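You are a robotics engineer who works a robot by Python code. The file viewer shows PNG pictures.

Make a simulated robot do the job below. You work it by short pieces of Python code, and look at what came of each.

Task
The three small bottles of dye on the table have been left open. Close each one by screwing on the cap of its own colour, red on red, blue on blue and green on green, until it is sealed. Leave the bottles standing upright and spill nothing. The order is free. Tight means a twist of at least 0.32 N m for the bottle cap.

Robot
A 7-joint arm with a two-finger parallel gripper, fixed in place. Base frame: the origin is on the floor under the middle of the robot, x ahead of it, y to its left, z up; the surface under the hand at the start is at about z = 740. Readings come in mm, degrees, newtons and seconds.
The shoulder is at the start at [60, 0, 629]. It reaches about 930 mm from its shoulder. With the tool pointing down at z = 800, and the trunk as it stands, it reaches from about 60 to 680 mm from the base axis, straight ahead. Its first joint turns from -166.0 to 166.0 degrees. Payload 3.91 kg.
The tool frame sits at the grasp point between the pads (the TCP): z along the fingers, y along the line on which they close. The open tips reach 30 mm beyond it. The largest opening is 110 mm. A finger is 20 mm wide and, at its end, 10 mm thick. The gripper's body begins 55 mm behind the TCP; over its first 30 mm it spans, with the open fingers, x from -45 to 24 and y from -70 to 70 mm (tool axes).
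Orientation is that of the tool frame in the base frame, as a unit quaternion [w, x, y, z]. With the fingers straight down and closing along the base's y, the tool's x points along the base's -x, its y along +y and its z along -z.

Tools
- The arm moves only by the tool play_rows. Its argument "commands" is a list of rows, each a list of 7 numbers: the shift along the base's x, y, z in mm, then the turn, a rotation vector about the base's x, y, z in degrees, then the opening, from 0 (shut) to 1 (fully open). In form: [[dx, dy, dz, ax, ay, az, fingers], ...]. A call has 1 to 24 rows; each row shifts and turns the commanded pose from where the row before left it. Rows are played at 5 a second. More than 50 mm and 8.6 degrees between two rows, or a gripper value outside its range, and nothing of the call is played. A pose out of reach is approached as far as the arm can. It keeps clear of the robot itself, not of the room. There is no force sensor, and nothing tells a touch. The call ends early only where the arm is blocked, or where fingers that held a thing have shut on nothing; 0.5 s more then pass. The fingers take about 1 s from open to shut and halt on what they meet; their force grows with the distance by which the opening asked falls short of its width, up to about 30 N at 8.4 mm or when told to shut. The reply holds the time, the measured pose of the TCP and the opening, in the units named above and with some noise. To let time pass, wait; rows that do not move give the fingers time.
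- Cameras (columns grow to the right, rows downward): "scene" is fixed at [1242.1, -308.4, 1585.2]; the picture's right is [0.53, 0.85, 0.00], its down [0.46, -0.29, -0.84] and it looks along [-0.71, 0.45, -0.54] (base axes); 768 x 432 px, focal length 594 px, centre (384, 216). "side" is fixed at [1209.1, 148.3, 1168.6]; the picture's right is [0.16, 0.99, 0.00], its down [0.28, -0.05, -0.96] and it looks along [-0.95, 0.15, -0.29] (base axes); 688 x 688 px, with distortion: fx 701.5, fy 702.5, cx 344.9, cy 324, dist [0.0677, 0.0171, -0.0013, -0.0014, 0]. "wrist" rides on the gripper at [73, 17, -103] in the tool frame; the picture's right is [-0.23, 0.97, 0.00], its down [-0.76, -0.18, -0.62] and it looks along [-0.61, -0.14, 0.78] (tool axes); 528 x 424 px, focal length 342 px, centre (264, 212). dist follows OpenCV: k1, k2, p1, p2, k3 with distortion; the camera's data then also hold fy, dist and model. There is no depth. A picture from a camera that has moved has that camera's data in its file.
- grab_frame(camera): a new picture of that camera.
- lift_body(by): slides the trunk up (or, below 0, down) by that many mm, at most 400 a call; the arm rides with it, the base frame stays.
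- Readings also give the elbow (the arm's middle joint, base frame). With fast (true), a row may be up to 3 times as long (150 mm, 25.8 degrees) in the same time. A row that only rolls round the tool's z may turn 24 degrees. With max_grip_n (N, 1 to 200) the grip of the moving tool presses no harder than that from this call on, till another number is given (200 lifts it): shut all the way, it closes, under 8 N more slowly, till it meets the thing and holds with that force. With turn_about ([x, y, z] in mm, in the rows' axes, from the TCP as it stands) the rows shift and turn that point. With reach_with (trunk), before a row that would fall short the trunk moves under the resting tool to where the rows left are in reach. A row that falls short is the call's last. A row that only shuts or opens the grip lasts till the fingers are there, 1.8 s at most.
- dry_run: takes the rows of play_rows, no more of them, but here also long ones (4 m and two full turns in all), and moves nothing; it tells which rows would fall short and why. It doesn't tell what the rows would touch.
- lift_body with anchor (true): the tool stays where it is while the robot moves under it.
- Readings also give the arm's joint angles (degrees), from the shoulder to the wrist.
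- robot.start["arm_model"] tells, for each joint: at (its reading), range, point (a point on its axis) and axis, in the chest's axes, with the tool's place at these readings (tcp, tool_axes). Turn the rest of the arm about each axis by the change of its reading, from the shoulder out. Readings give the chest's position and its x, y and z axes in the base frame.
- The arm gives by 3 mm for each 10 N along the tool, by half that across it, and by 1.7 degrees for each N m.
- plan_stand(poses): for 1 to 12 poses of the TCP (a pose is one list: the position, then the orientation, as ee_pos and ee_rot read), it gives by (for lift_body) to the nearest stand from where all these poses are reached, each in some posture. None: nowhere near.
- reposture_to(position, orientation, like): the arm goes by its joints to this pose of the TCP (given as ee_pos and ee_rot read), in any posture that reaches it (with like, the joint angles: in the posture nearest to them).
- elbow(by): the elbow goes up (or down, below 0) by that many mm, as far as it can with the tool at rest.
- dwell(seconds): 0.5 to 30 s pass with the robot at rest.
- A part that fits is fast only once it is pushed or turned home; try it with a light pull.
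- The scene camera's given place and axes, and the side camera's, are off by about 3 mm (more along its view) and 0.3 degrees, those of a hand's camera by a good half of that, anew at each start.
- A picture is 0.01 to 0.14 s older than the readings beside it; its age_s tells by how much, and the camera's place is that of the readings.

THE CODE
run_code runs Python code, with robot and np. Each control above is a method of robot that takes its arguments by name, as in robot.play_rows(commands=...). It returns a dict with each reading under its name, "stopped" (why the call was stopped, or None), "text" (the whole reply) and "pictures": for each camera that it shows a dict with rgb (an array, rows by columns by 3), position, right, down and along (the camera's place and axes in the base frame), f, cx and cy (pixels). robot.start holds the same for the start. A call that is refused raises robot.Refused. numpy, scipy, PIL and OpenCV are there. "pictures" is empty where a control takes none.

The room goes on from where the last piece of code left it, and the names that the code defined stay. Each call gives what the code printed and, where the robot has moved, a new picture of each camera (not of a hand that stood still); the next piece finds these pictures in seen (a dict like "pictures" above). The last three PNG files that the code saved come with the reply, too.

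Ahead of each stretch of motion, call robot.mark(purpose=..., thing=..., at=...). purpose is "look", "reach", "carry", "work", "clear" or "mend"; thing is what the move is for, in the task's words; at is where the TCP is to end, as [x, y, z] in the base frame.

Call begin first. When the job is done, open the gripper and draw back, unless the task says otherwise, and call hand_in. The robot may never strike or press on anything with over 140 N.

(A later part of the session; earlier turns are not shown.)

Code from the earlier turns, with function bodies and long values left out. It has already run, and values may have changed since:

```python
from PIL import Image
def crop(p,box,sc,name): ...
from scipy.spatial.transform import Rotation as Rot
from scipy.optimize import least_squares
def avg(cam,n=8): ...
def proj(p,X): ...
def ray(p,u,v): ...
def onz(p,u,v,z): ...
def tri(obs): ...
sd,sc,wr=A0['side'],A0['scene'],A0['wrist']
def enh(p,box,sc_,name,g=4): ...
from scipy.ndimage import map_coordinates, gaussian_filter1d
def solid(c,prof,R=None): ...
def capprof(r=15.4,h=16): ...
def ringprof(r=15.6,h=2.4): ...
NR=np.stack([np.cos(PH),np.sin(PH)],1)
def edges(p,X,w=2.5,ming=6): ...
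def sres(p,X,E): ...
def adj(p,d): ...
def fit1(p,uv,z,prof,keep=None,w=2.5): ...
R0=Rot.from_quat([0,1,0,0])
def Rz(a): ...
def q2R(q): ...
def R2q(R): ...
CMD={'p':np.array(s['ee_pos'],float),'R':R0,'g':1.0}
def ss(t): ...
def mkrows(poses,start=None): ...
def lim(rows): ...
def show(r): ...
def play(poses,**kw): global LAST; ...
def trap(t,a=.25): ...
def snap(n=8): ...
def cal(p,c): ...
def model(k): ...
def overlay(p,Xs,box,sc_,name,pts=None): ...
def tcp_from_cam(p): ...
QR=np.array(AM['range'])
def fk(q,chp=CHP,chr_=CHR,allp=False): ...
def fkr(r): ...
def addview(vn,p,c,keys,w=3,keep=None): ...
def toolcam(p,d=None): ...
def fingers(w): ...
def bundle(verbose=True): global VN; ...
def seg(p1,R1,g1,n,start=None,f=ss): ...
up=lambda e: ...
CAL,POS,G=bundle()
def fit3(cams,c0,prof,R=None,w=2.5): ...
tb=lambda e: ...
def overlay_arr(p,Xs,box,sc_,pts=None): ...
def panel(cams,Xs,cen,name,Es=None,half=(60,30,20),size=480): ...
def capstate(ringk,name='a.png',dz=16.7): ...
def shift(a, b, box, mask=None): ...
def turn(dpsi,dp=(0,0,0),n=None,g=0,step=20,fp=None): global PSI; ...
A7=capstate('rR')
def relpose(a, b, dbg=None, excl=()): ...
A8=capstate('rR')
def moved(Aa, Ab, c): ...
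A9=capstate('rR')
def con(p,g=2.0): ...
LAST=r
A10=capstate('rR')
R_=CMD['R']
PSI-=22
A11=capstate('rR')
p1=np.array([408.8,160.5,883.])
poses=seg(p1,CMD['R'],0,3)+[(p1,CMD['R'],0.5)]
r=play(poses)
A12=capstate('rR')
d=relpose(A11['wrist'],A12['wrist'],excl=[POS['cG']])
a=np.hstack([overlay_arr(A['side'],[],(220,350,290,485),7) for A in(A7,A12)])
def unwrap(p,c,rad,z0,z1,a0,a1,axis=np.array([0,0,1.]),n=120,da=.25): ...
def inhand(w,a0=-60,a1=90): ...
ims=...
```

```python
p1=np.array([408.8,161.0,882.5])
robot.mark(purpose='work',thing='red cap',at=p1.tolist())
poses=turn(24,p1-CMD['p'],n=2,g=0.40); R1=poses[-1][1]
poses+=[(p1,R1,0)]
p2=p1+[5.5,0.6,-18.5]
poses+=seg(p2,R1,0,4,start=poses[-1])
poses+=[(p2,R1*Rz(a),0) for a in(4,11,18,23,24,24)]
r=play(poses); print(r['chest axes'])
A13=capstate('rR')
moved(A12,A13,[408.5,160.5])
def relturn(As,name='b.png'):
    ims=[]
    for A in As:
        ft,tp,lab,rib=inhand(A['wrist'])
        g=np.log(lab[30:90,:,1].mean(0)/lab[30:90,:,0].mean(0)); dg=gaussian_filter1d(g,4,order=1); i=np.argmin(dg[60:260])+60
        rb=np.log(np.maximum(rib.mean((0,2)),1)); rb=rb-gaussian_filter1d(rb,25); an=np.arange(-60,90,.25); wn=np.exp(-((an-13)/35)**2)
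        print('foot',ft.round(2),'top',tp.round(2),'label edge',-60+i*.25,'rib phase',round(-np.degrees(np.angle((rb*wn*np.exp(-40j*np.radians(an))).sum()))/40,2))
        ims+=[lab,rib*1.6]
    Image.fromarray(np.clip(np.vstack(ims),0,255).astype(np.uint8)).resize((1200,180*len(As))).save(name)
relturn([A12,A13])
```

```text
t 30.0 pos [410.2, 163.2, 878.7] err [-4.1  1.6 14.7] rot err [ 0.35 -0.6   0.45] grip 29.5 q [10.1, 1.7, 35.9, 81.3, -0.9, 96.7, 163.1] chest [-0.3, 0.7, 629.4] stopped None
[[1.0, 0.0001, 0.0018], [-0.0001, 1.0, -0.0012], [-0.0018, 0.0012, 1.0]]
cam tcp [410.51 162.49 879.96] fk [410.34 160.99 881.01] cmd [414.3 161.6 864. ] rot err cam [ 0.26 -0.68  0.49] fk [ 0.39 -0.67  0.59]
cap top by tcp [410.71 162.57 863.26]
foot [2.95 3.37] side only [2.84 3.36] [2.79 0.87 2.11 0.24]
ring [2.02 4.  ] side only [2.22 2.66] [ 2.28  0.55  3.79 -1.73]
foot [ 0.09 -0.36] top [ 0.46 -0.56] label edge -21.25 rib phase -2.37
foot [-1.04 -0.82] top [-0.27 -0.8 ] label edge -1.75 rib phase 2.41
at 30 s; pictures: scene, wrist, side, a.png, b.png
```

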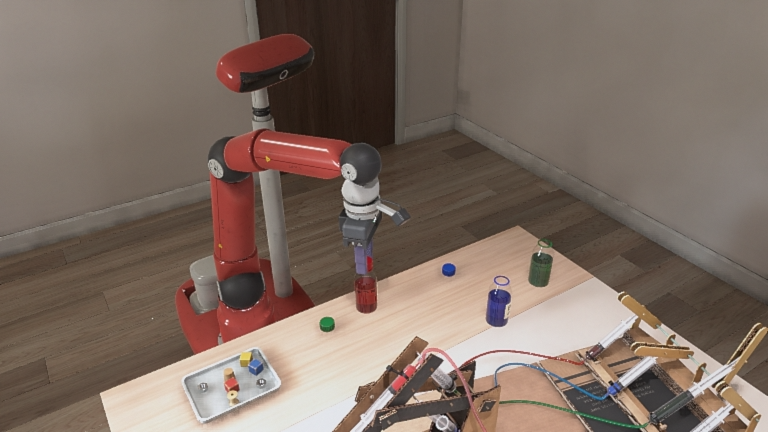

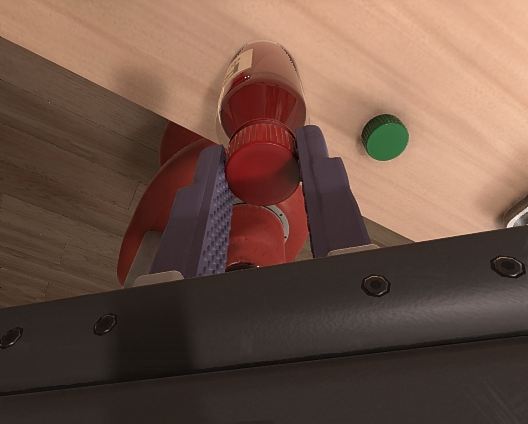

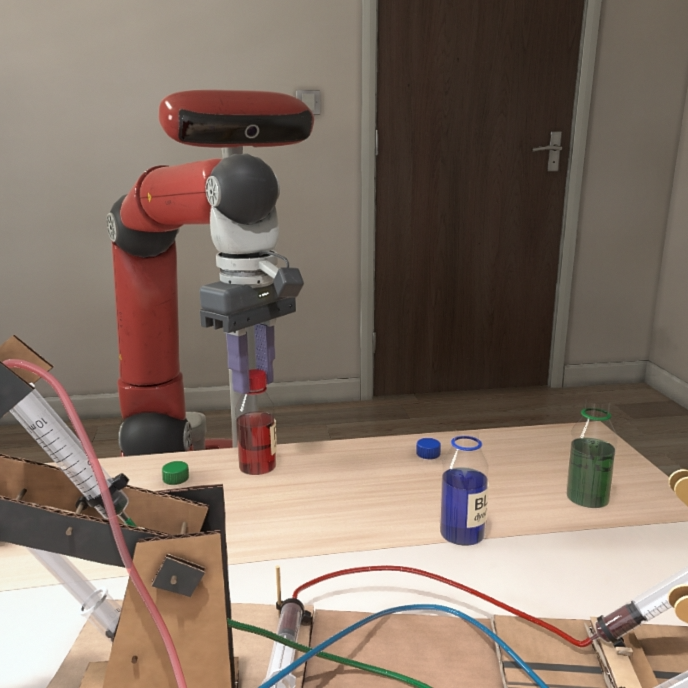

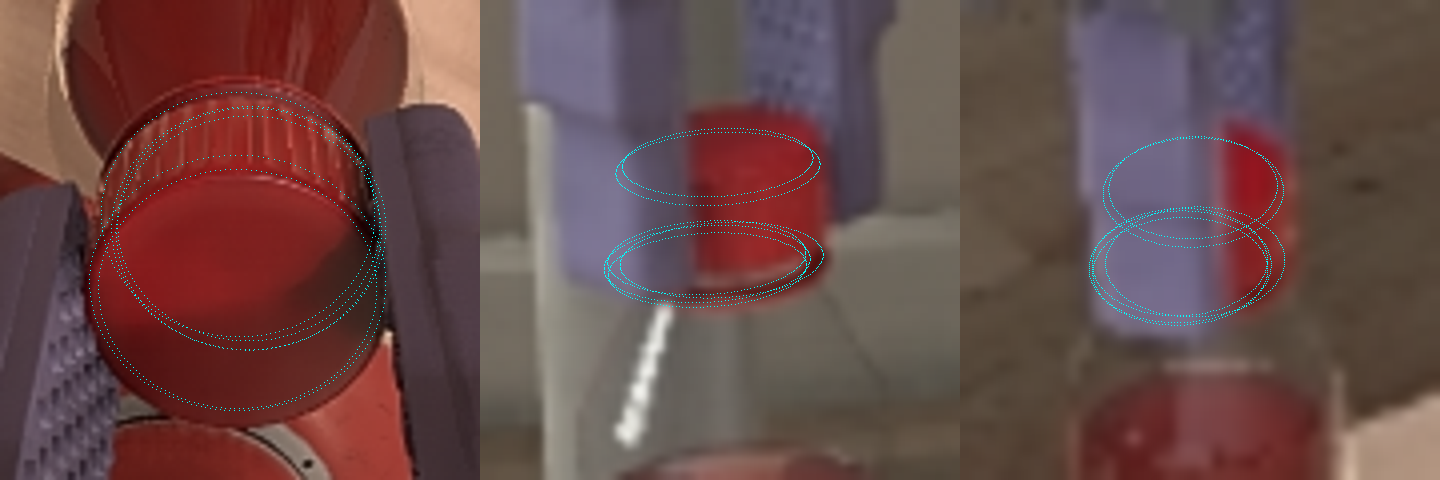

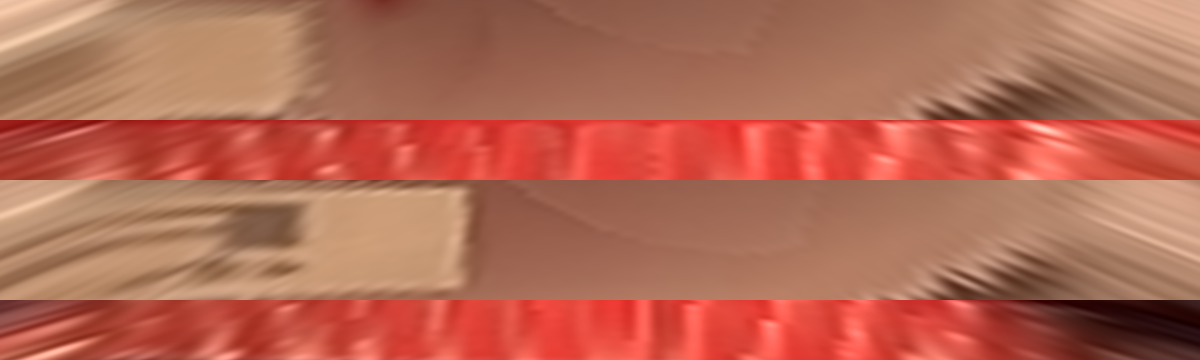

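```python
def inhand(w,a0=-60,a1=90,dz=16.7):
    q=toolcam(w); pf=[(22.5,0),(23.3,-1.5)]
    E=[e for e in edges(q,solid([0,0,dz+125.6],pf),3.5) if NR[e[0]][1]<-.55]
    ft=least_squares(lambda x:sres(q,solid([*x,dz+125.6],pf),E),[0,0],loss='cauchy',f_scale=.3).x
    pr=[(14.2,0),(15.16,1)]; tp=np.zeros(2)
    for w_ in(3.5,1.5):
        E=[e for e in edges(q,solid([*tp,dz],pr),w_,ming=2) if NR[e[0]][1]>.2]
        tp=least_squares(lambda x:sres(q,solid([*x,dz],pr),E),tp,loss='cauchy',f_scale=.3).x
    ax=np.array([*(ft-tp)/125.6,1]); c=np.array([*tp,dz])
    return ft,tp,unwrap(q,c,23.7,65,112,a0,a1,ax),unwrap(q,c,15.1,2,14,a0,a1,ax,n=60)
def relturn(As,name='b.png'):
    ims=[]
    for A,dz in As:
        ft,tp,lab,rib=inhand(A['wrist'],dz=dz)
        g=np.log(lab[30:90,:,1].mean(0)/lab[30:90,:,0].mean(0)); dg=gaussian_filter1d(g,4,order=1); i=np.argmin(dg[60:300])+60
        rb=np.log(np.maximum(rib.mean((0,2)),1)); rb=rb-gaussian_filter1d(rb,25); an=np.arange(-60,90,.25); wn=np.exp(-((an-13)/35)**2)
        print('foot',ft.round(2),'top',tp.round(2),'label edge',-60+i*.25,'rib phase',round(-np.degrees(np.angle((rb*wn*np.exp(-40j*np.radians(an))).sum()))/40,2))
        ims+=[lab,rib*1.6]
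    Image.fromarray(np.clip(np.vstack(ims),0,255).astype(np.uint8)).resize((1200,180*len(As))).save(name)
p1=np.array([411.0,163.0,878.8])
robot.mark(purpose='clear',thing='red cap',at=p1.tolist())
poses=seg(p1,CMD['R'],0,3)+[(p1,CMD['R'],0.6)]
r=play(poses)
A14=capstate('rR',dz=12.5)
d=relpose(A13['wrist'],A14['wrist'],excl=[POS['cG']]); print('twist N m',-d[2]/1.7)
relturn([(A11,16.4),(A12,17),(A13,12.6),(A14,12.6)])
```

```text
t 31.3 pos [410.8, 160.8, 880.0] err [-0.2 -2.2  1.2] rot err [-0.32 -0.12 -0.16] grip 66.4 q [10.0, 1.5, 35.8, 81.3, -1.1, 97.4, 163.8] chest [1.8, 1.6, 629.7] stopped None
cam tcp [409.52 161.32 879.19] fk [410.39 160.4  881.1 ] cmd [411.  163.  878.8] rot err cam [-0.19 -0.1  -0.24] fk [-0.16 -0.16 -0.15]
cap top by tcp [409.54 161.28 866.69]
image motion: shift [-0.28 -1.27 -0.17] rot [-0.623  0.473 -1.087] n 17337 6495 res 0.0014 of 0.0079
twist N m 0.6391216631008305
foot [-0.8  -1.15] top [ 0.05 -0.03] label edge -20.0 rib phase -1.48
foot [ 0.02 -0.33] top [ 0.3  -0.62] label edge -21.5 rib phase -2.3
foot [-0.08 -1.08] top [0.49 0.01] label edge -1.0 rib phase -0.49
foot [ 1.69 -0.78] top [ 1.93 -1.02] label edge -3.5 rib phase -1.03
at 31 s; pictures: scene, wrist, side, a.png, b.png
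```

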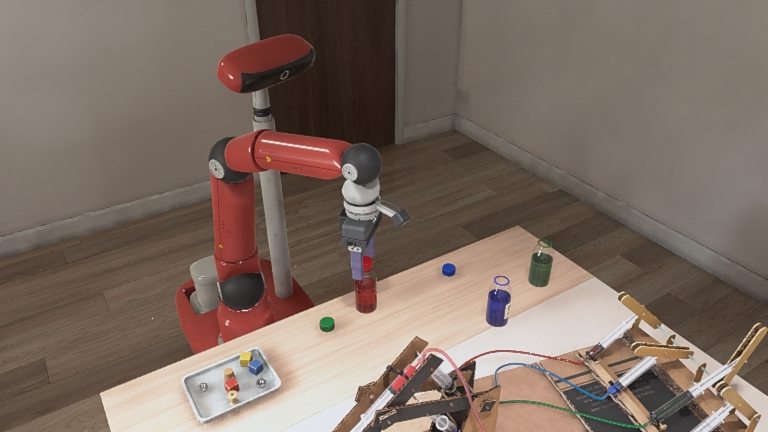

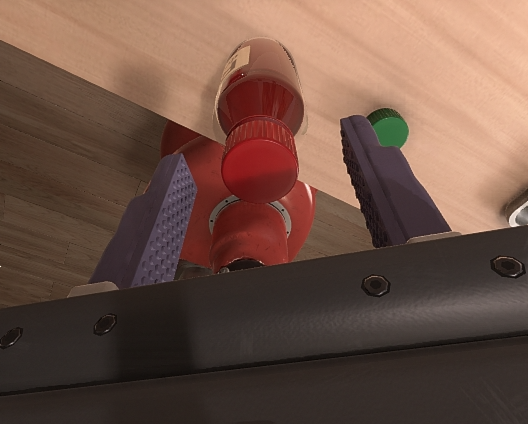

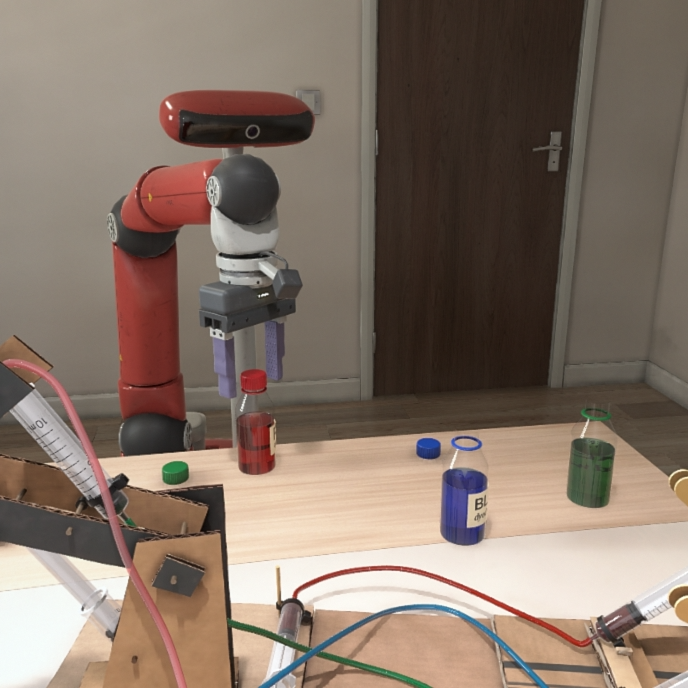

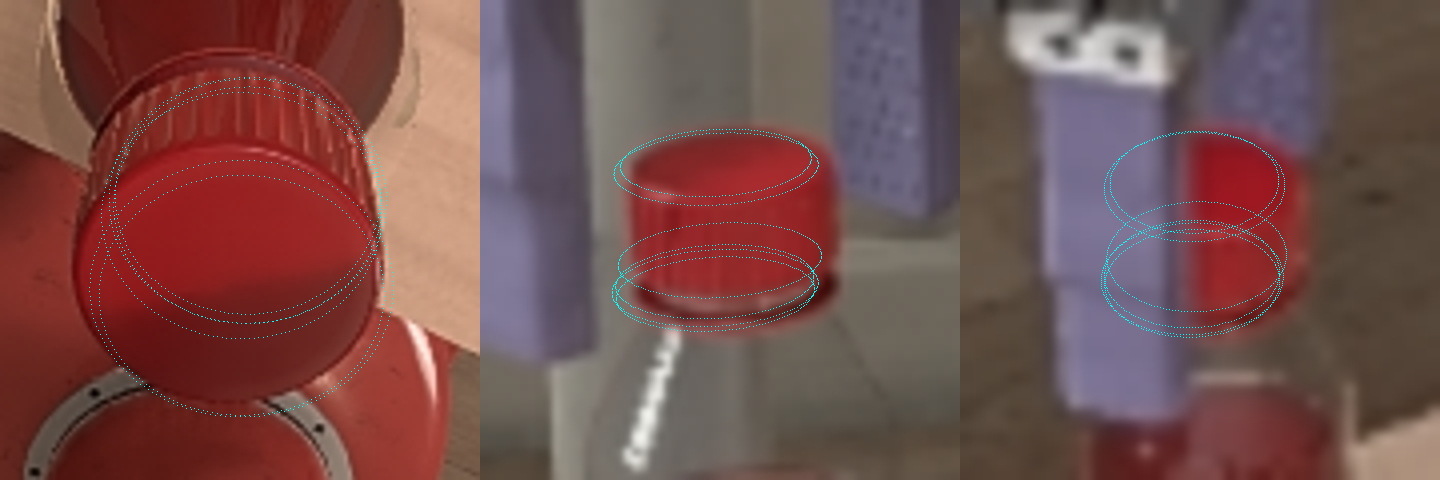

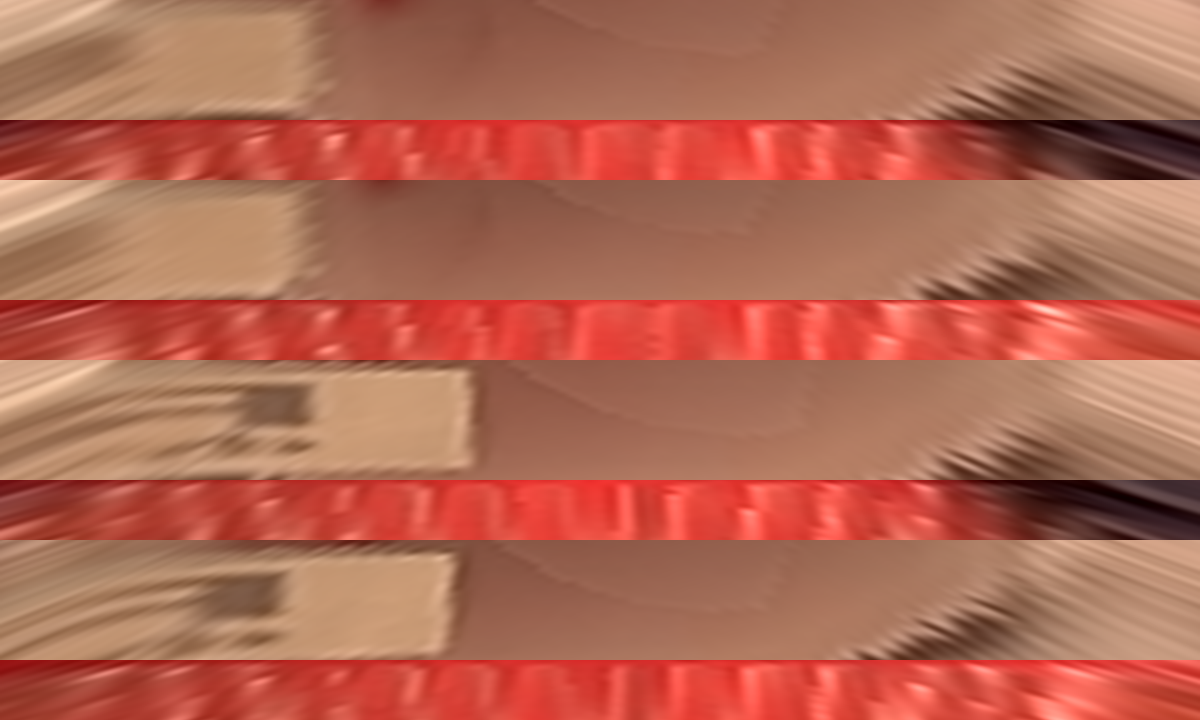

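```python
def Rtool(th,al=0):
    u=np.array([np.cos(np.radians(th)),np.sin(np.radians(th)),0])
    return Rot.from_rotvec(np.cross(u,[0,0,1])*np.radians(al))*Rz(th-180)*R0
def ik(p,R,q0,w=.02):
    def f(q):
        pp,RR=fk(q); return np.concatenate([pp+[0,3,-1]-p,(RR*R.inv()).as_rotvec(degrees=True)*4,(q-q0)*w])
    rr=least_squares(f,np.clip(q0,QR[:,0]+.1,QR[:,1]-.1),bounds=(QR[:,0],QR[:,1])); return rr.x,np.linalg.norm(rr.fun[:6])
qn=np.array(LAST['joint angles'])
def neckpose(xy,th,al,z=850.8,pt=(-5,0,30)):
    R=Rtool(th,al); return np.array([xy[0],xy[1],z])-R.apply(pt),R
DB=np.array([463.,247]); DG=np.array([402.,326])
tests={'blue grip':neckpose(POS['rB'],58,30),'blue dest':neckpose(DB,58,30),'green grip':neckpose(POS['rG'],66,46),'green dest':neckpose(DG,66,46),
'hoverB':(np.array([*DB,910]),Rtool(150)),'hoverG':(np.array([*DG,910]),Rtool(150)),'capB':(np.array([*POS['cB'][:2],815]),Rtool(150))}
for k,(p,R) in tests.items():
    q,e=ik(p,R,qn); print(k,p.round(1),q.round(0),e.round(2),'|',robot.dry_run(commands=mkrows([(p,R,.5)]))['text'])
# heights of the nearest parts of the model beyond the bottles
cs,cc=cal(sd,'side'),cal(sc,'scene')
print(tri([(cs,681,483),(cc,623,297)]),tri([(cs,684,607),(cc,637,349)]),tri([(cs,592,631),(cc,587,357)]))
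```

```text
blue grip [584.6 361.1 879.3] [-14.  32.  36.  46. -10.  77. 162.] 0.01 | every row is in reach
blue dest [457.3 238.  879.3] [ 11.  -2.  33.  89.  19.  69. 141.] 0.01 | every row is in reach
green grip [537.1 516.4 875.2] [-25.  35.  38.  50. -10.  56. 165.] 0.01 | every row is in reach
green dest [394.6 309.5 875.2] [  1. -11.  28. 103.  40.  54. 127.] 0.02 | every row is in reach
hoverB [463. 247. 910.] [ -2.  24.  53.  53. -20. 110.  75.] 0.02 | every row is in reach
hoverG [402. 326. 910.] [-13.  24.  54.  53. -20. 111.  87.] 0.02 | every row is in reach
capB [409.4 384.5 815. ] [-16.  29.  54.  65. -23.  97.  93.] 0.01 | every row is in reach
(array([792.3857916 , 459.49545085, 908.8863979 ]), [array([ 0.7, -0.6]), array([-0.2,  0.3])]) (array([864.88498421, 418.48695149, 867.03869686]), [array([ 1.1, -1.4]), array([-0.3,  0.6])]) (array([787.32781229, 406.67883945, 785.85995937]), [array([ 1.3, -2.2]), array([-0.4,  1. ])])
at 31 s; pictures: scene, wrist, side
```

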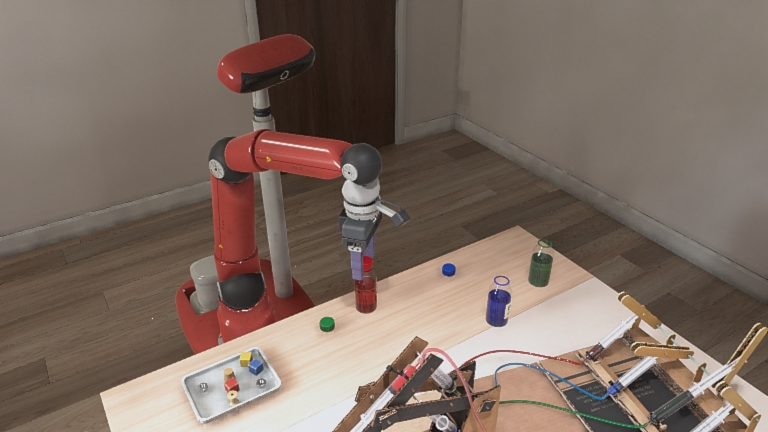

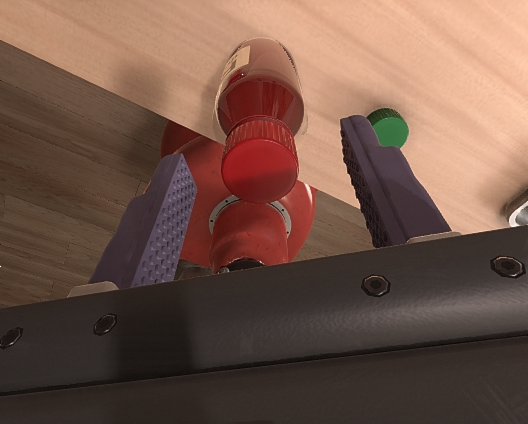

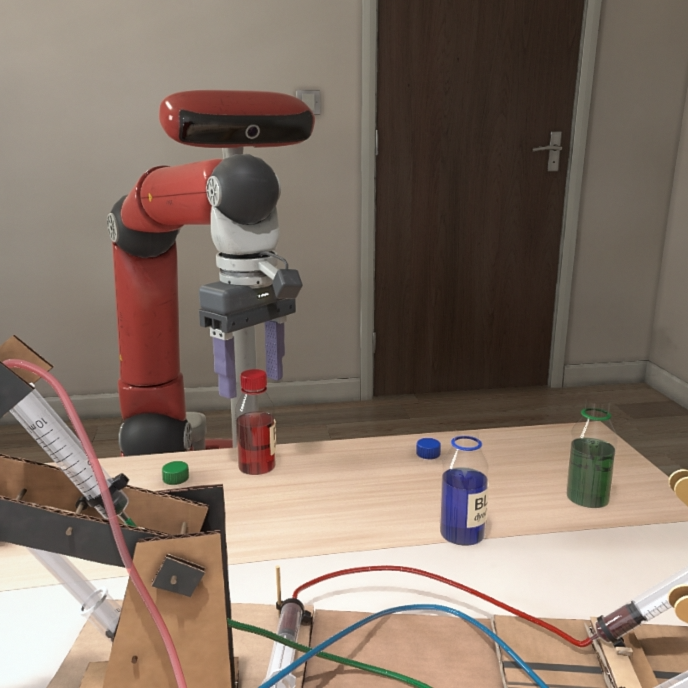

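```python
from math import comb
def bez(Ps):
    Ps=np.array(Ps,float); n=len(Ps)-1; t=np.linspace(0,1,600)
    C=sum(comb(n,k)*(t**k*(1-t)**(n-k))[:,None]*Ps[k] for k in range(n+1))
    L=np.r_[0,np.cumsum(np.linalg.norm(np.diff(C,axis=0),axis=1))]
    return lambda s_: np.array([np.interp(s_*L[-1],L,C[:,k]) for k in range(3)])
print((CMD['R']*Rtool(42).inv()).magnitude())
pG,RG=neckpose(POS['rB'],62,30); pre=pG-RG.apply([0,0,32])
p0=CMD['p'].copy(); B=bez([p0,p0+[8,8,45],pre+[-50,-70,14],pre]); N=13
poses=[(B(ss(i/N)),Rtool(42+20*ss((i-1)/9),30*ss((i-1)/10)),.6-.15*ss((i-4)/6)) for i in range(1,N+1)]
rows=mkrows(poses); print(lim(rows),np.array([p for p,_,_ in poses]).round(0).tolist())
d=robot.dry_run(commands=rows)['text']; print(d)
if d.startswith('every'):
    robot.mark(purpose='reach',thing='blue bottle',at=pG.tolist())
    r=play(poses)
    B1=snap(6); w=B1['wrist']; print(tcp_from_cam(w)[0],fkr(r)[0],CMD['p'])
    panel([cal(B1[c],c) for c in('wrist','side','scene')],[model('rB')],POS['rB']+[0,0,10],'a.png')
```

```text
4.440892098500626e-16
(np.float64(30.0), np.float64(5.5), 13) [[412.0, 164.0, 883.0], [417.0, 169.0, 892.0], [429.0, 181.0, 902.0], [445.0, 197.0, 909.0], [463.0, 216.0, 913.0], [484.0, 237.0, 915.0], [504.0, 259.0, 916.0], [524.0, 280.0, 915.0], [542.0, 301.0, 914.0], [557.0, 319.0, 912.0], [568.0, 333.0, 909.0], [575.0, 343.0, 908.0], [578.0, 347.0, 907.0]]
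every row is in reach
t 34.4 pos [575.6, 344.3, 908.0] err [-2.1 -2.3  1. ] rot err [-0.09  0.06  0.05] grip 51.4 q [-11.4, 32.8, 41.2, 41.0, -11.2, 83.6, 158.5] chest [2.3, 1.9, 628.7] stopped None
[575.43076568 345.02092063 908.5673725 ] [576.4505419  344.26263707 909.19990683] [577.73840954 346.58826051 906.99357503]
at 34 s; pictures: scene, wrist, side, a.png
```

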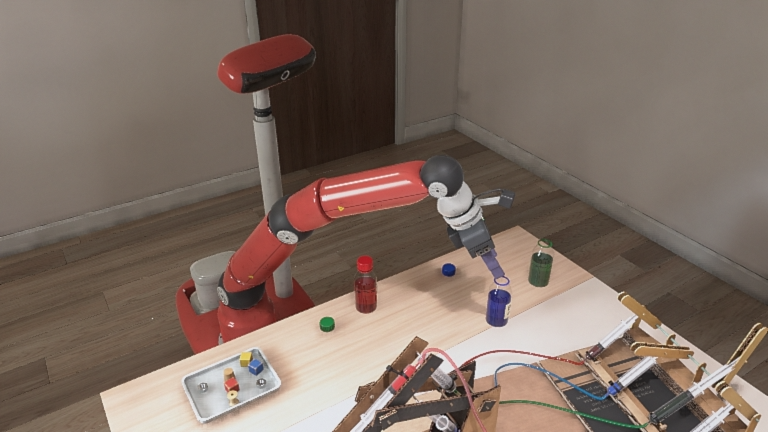

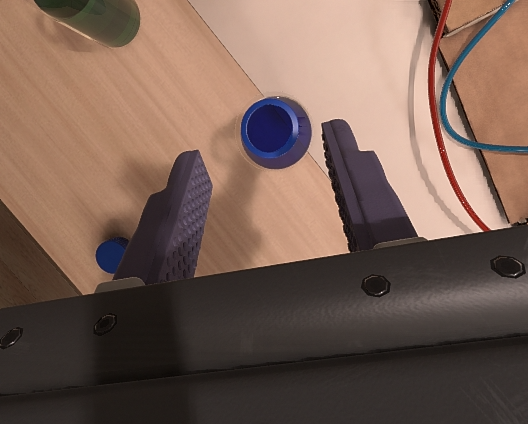

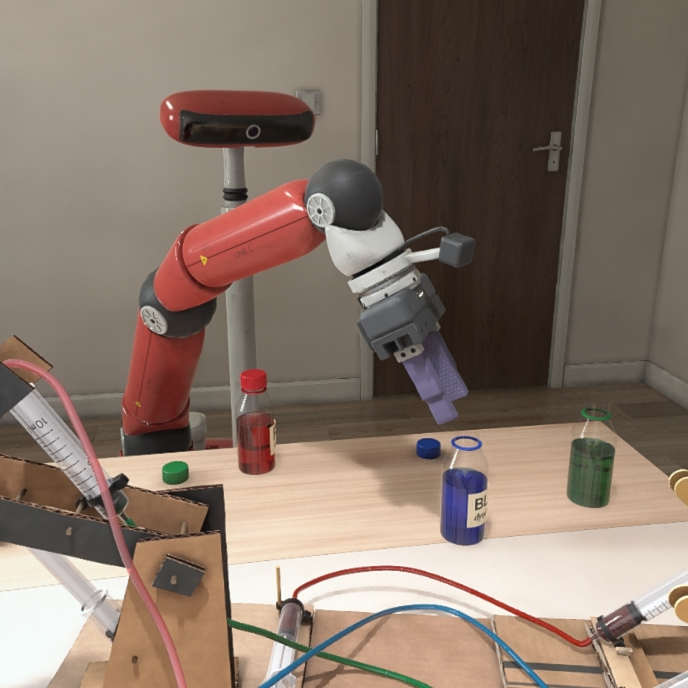

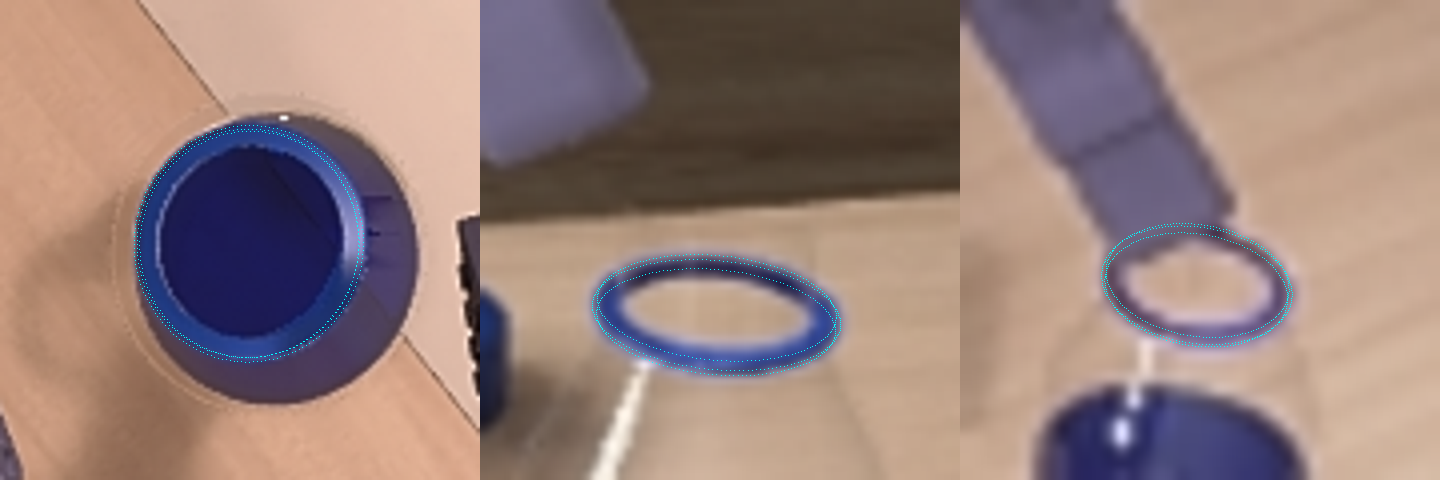

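```python
cw=cal(w,'wrist'); c,E,rr=fit1(cw,proj(cw,POS['rB'])[0],G[0],ringprof(G[2],G[5])); print(c-POS['rB'])
off=(CMD['p']-tcp_from_cam(w)[0])*.9; off[2]=-0.7
pG,RG=neckpose(c,62,30); pG=pG+off
robot.mark(purpose='reach',thing='blue bottle',at=pG.tolist())
poses=seg(pG,RG,.38,4)+[(pG,RG,.38),(pG,RG,0)]
r=play(poses,max_grip_n=20)
B2=snap(6); w=B2['wrist']; print(tcp_from_cam(w)[0],fkr(r)[0],CMD['p'])
panel([cal(B2[c],c) for c in('wrist','side','scene')],[model('rB')],POS['rB']+[0,0,10],'a.png')
moved(B1,B2,POS['rB'])
```

```text
[0.28676178 0.05731384 0.        ]
t 36.7 pos [587.3, 359.6, 879.4] err [-0.3 -2.6  0.8] rot err [-0.05  0.21  0.09] grip 24.5 q [-11.8, 34.0, 40.4, 44.3, -11.2, 79.2, 158.7] chest [2.3, 2.0, 628.7] stopped None
[586.92332675 359.91209705 878.14921781] [587.25364565 358.60132262 880.5721584 ] [587.6135958  362.18334172 878.58076211]
foot [0.22 0.31] side only [0.28 0.29] [ 0.35  0.13  0.17 -0.04]
ring [0.22 0.26] side only [0.29 0.26] [0.34 0.11 0.12 0.01]
at 37 s; pictures: scene, wrist, side, a.png
```

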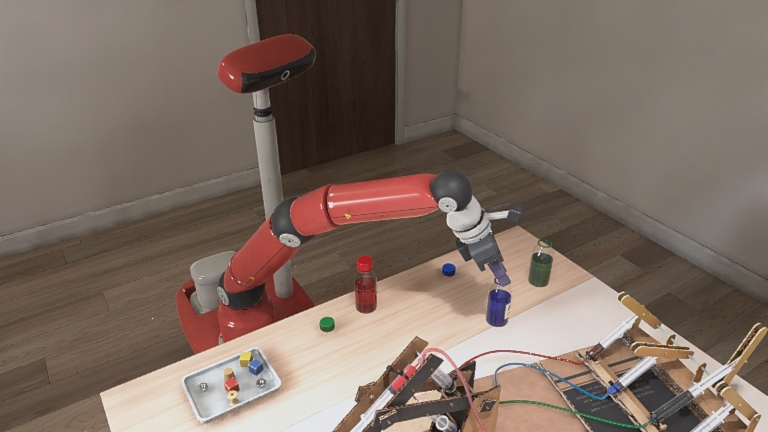

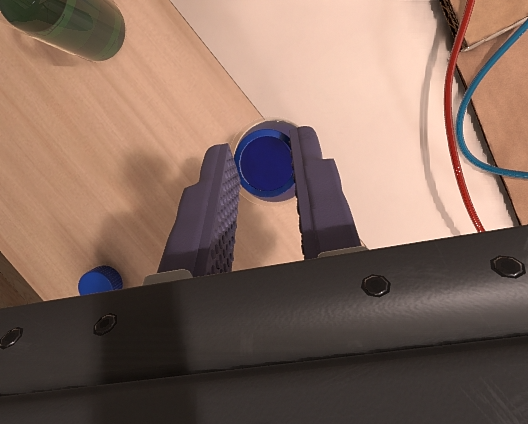

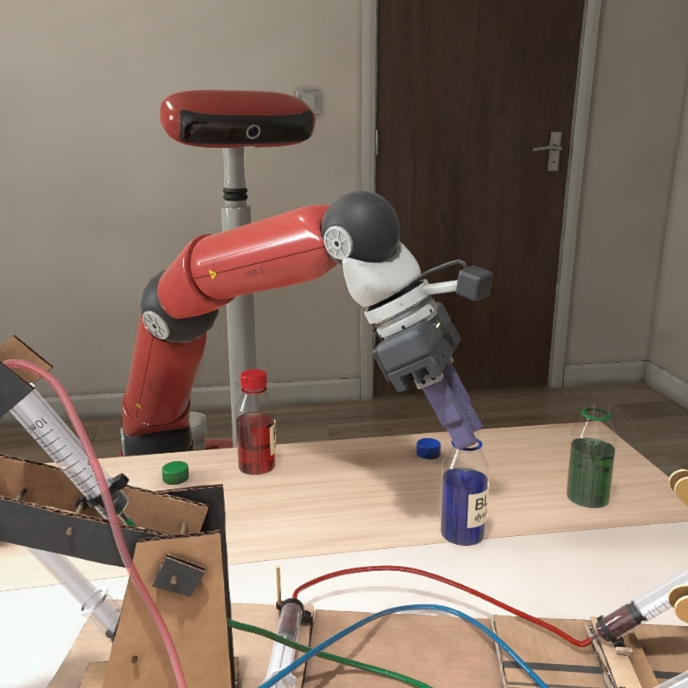

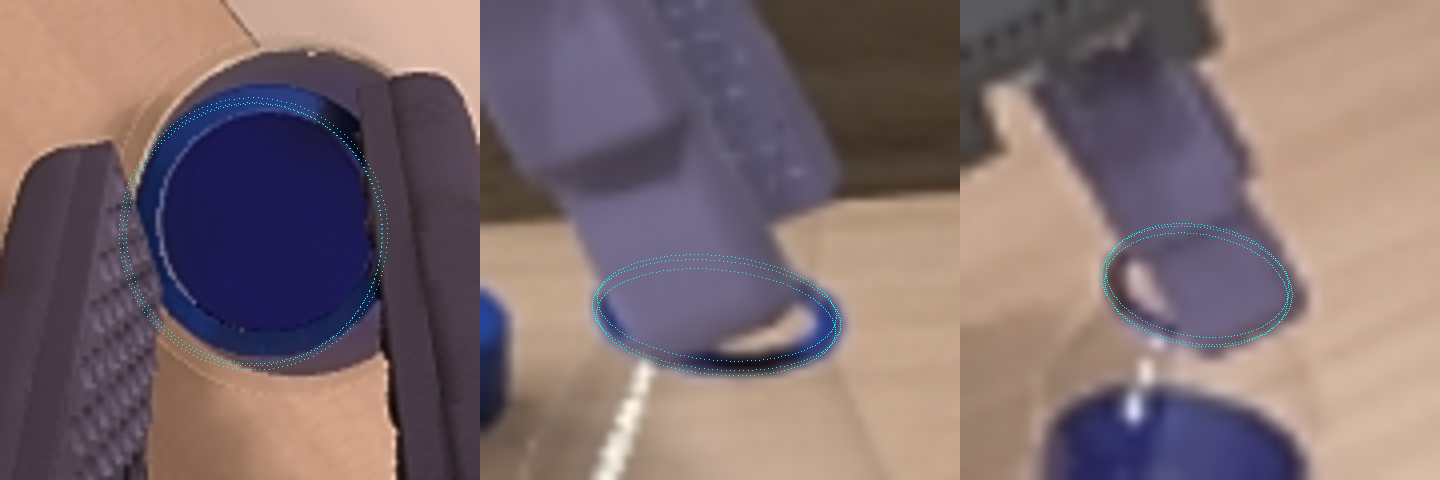

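```python
def mj(t): t=np.clip(t,0,1); return t**3*(10-15*t+6*t*t)
p0=CMD['p'].copy(); p1=p0+[*(DB-c[:2]),-0.3]; N=18
poses=[(np.array([*(p0+(p1-p0)*mj((i-1)/14))[:2],p0[2]+15*ss(i/4)-15.3*ss((i-12)/6)]),RG,0) for i in range(1,N+1)]
rows=mkrows(poses); print(lim(rows)); d=robot.dry_run(commands=rows)['text']; print(d)
if d.startswith('every'):
    robot.mark(purpose='carry',thing='blue bottle',at=p1.tolist())
    r=play(poses)
    B3=snap(6); w=B3['wrist']; print(tcp_from_cam(w)[0],fkr(r)[0],CMD['p'])
    def bottle(xy): return [solid([*xy,G[0]],ringprof(G[2],G[5])),solid([*xy,741.4],[(23,0)])]
    panel([cal(B3[k],k) for k in('wrist','side','scene')],bottle(DB),np.array([*DB,800]),'a.png',half=(60,60,40))
```

```text
(np.float64(23.4), np.float64(0.0), 18)
every row is in reach
t 40.5 pos [458.8, 238.8, 879.3] err [-1.3 -0.2  1. ] rot err [-0.11  0.3   0.11] grip 24.5 q [22.2, -0.4, 44.5, 87.6, 20.2, 70.0, 137.3] chest [1.3, 1.8, 628.8] stopped None
[458.32236805 238.9910583  878.47894532] [458.95466512 237.12495056 880.07045019] [460.06767753 238.98966722 878.28076211]
at 41 s; pictures: scene, wrist, side, a.png
```

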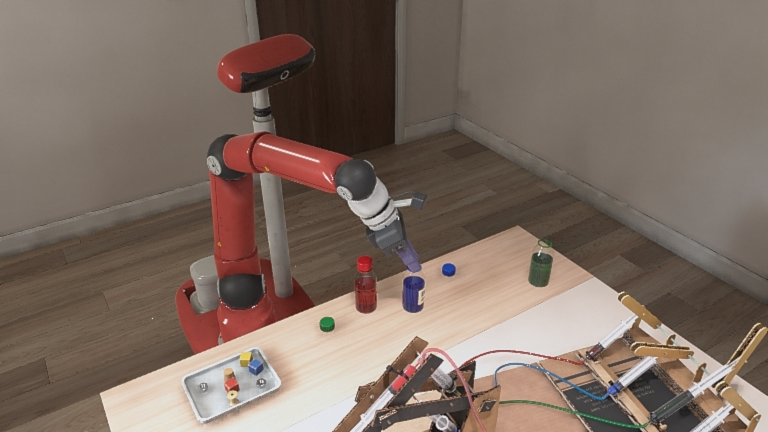

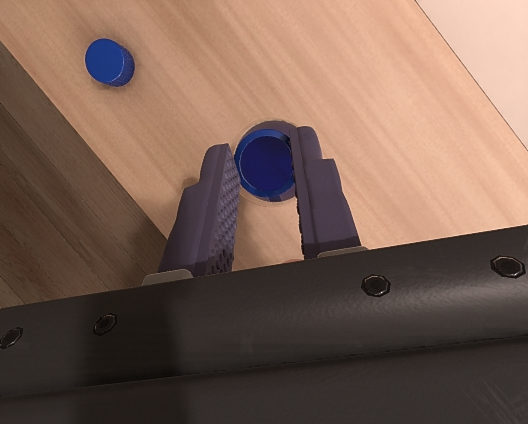

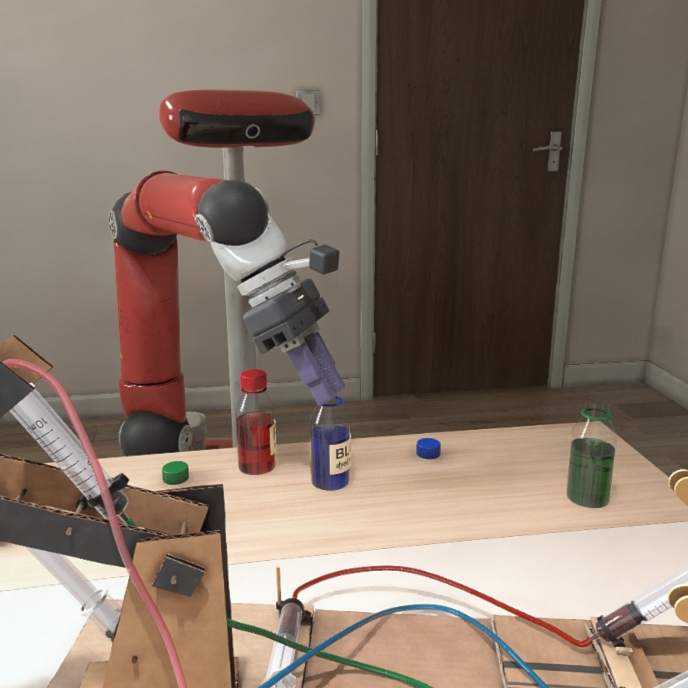

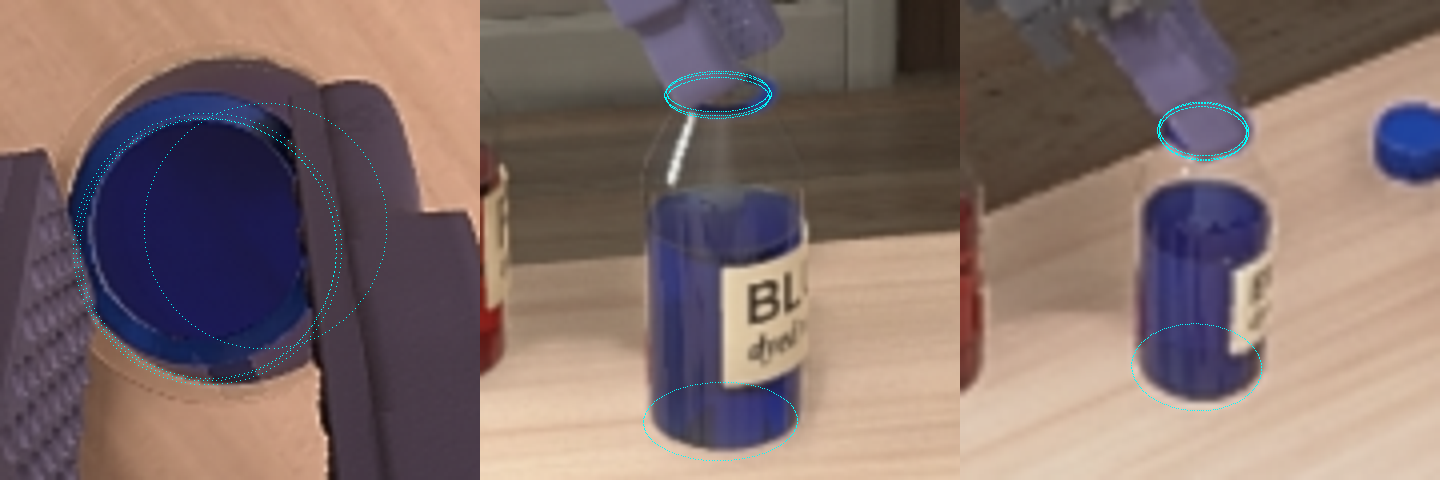

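```python
def yawplan(total,N,nslow,slow=7.3,start=0):
    # per-row yaw steps: at most `slow` while the hand still tilts, a smooth hump after that
    base=np.array([slow*min(1,max(0,(i-start))/2) for i in range(1,N+1)],float)
    m=N-nslow; base[nslow:]*=np.linspace(1,.25,m); hump=np.zeros(N); hump[nslow:]=np.sin(np.pi*np.arange(1,m+1)/(m+.6))
    k=(abs(total)-base.sum())/hump.sum()
    st=base+k*hump if k>0 else base*abs(total)/base.sum()
    return np.sign(total)*np.cumsum(st)
p0=CMD['p'].copy(); R_=CMD['R']
tg=np.array([*POS['cB'][:2]+[0.3,0.6],812.]); N=19
B=bez([p0,p0-R_.apply([0,0,45]),p0+[-20,20,50],tg+[0,-10,130],tg+[0,0,60],tg]); ya=yawplan(168,N,10,start=2)
poses=[(B(trap(i/N,.2)),Rtool(62+ya[i-1],30*(1-trap((i-2)/8,.15))),.45) for i in range(1,N+1)]
rows=mkrows(poses); print(lim(rows))
def lowpts(p,R,g):
    w=g*55
    F=[[x,sy*y,z] for x in(-10,0,10) for sy in(-1,1) for y in(w,w+11) for z in(30,15,0,-20)]
    Bd=[[x,y,-55] for x in(-24,0,24) for y in np.linspace(-62,62,7)]+[[-45,y,-55] for y in(-18,18)]+[[x,y,-97] for x in(65,88) for y in(5,32)]
    return p+R.apply(F+Bd)
def clear(poses,bottles,extra=None):
    out=[]
    for p,R,g in poses:
        X=lowpts(p,R,max(g,.27)); m=1e9
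        if extra is not None: X=np.vstack([X,p+R.apply(extra)])
        for b in bottles:
            rr=np.hypot(*(X[:,:2]-b).T)
            m=min(m,np.hypot(np.maximum(rr-15.5,0),np.maximum(X[:,2]-867,0)).min(),np.hypot(np.maximum(rr-24,0),np.maximum(X[:,2]-835,0)).min())
        out.append(round(float(m)))
    return out
RED=np.array([411.5,163.8])
print(clear(poses,[DB+[-.5,2],RED]),np.array([p for p,_,_ in poses]).round(0).tolist(),np.linalg.norm(np.array(rows)[:,3:6],axis=1).round(1))
d=robot.dry_run(commands=rows)['text']; print(d)
```

```text
(np.float64(16.6), np.float64(16.7), 19)
[7, 7, 8, 9, 16, 20, 30, 44, 59, 74, 81, 80, 79, 77, 72, 71, 65, 64, 65] [[460.0, 238.0, 880.0], [458.0, 236.0, 886.0], [454.0, 235.0, 896.0], [449.0, 243.0, 908.0], [443.0, 257.0, 915.0], [438.0, 272.0, 918.0], [433.0, 288.0, 919.0], [429.0, 304.0, 918.0], [425.0, 320.0, 915.0], [421.0, 335.0, 910.0], [418.0, 349.0, 902.0], [415.0, 362.0, 891.0], [412.0, 371.0, 878.0], [411.0, 378.0, 863.0], [410.0, 383.0, 847.0], [410.0, 384.0, 832.0], [410.0, 385.0, 821.0], [410.0, 385.0, 814.0], [410.0, 385.0, 812.0]] [ 0.   0.   4.1  8.5  8.5  8.5  8.5  8.5  8.5  7.5 11.1 13.8 15.8 16.7 16.4 14.8 12.1  8.4  4.1]
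every row is in reach
at 41 s; pictures: scene, wrist, side
```

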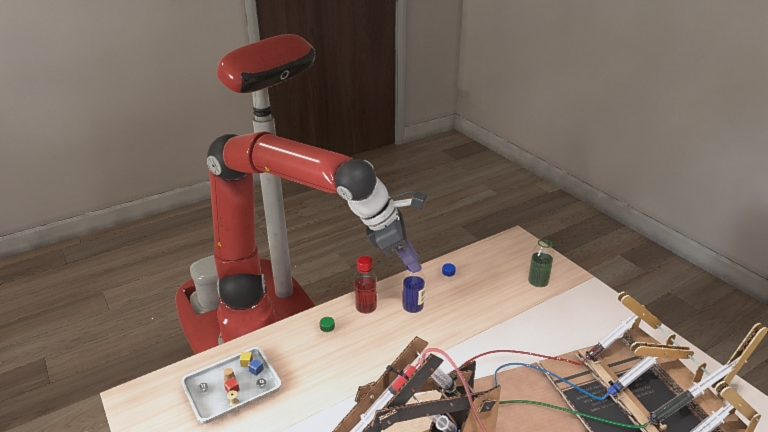

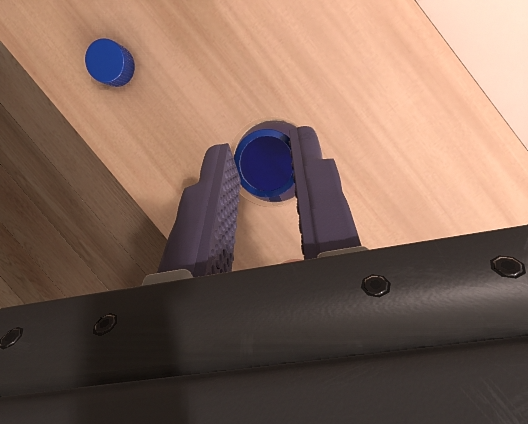

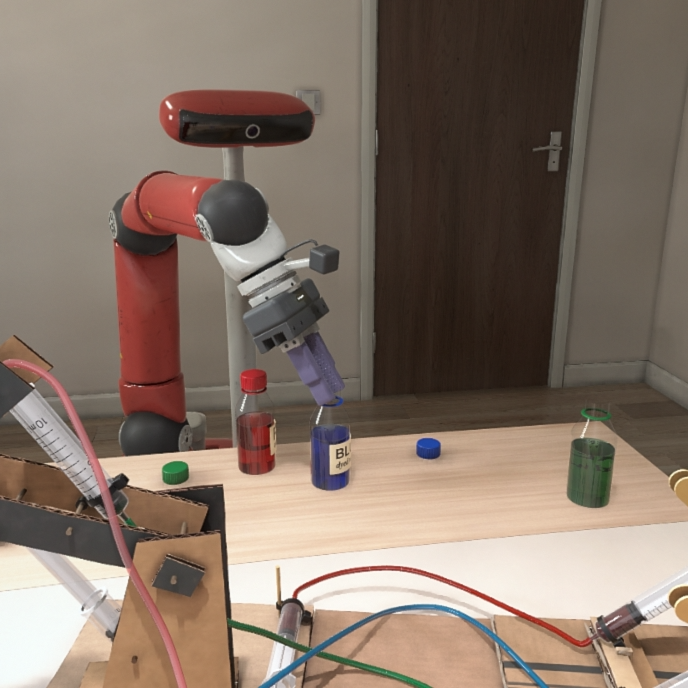

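```python
robot.mark(purpose='clear',thing='blue bottle',at=CMD['p'].tolist())
r=play([(CMD['p'],CMD['R'],.5)],max_grip_n=200)
B4=snap(6)
poses=[(p,R,.5) for p,R,g in poses]
robot.mark(purpose='reach',thing='blue cap',at=[float(tg[0]),float(tg[1]),773.])
try:
    r=play(poses)
except robot.Refused as e:
    print('refused',e)
B5=snap(6); w=B5['wrist']; pc,Rk=tcp_from_cam(w); print(pc,fkr(r)[0],CMD['p'],(Rk*CMD['R'].inv()).as_rotvec(degrees=True))
cw=cal(w,'wrist'); c,E,rr=fit1(cw,proj(cw,POS['cB'])[0],G[1],capprof(G[3],G[4]),w=4); print(c,c-POS['cB'],c-pc,len(E),rr.x[2],rr.fun.std())
panel([cal(B5[k],k) for k in('wrist','side','scene')],[solid(c,capprof(G[3],G[4]))],c,'a.png',[E,None,None])
```

```text
t 41.3 pos [458.5, 238.7, 879.4] err [-1.6 -0.3  1.1] rot err [-0.14  0.29  0.2 ] grip 54.8 q [22.2, -0.5, 44.5, 87.6, 20.2, 70.2, 137.2] chest [1.3, 1.7, 628.8] stopped None
refused row 11 steps farther than a row can; nothing moved
[458.69089189 236.96793386 879.09489201] [457.88036502 236.99107253 880.36559   ] [460.06767753 238.98966722 878.28076211] [-0.21295216  0.23052193 -0.01655669]
[410.61026374 383.9903616  757.02603932] [ 1.24786515 -0.52468517  0.        ] [ -48.08062815  147.02242774 -122.06885269] 48 0.06465453945446722 0.1290431377641468
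at 41 s; pictures: scene, wrist, side, a.png
```

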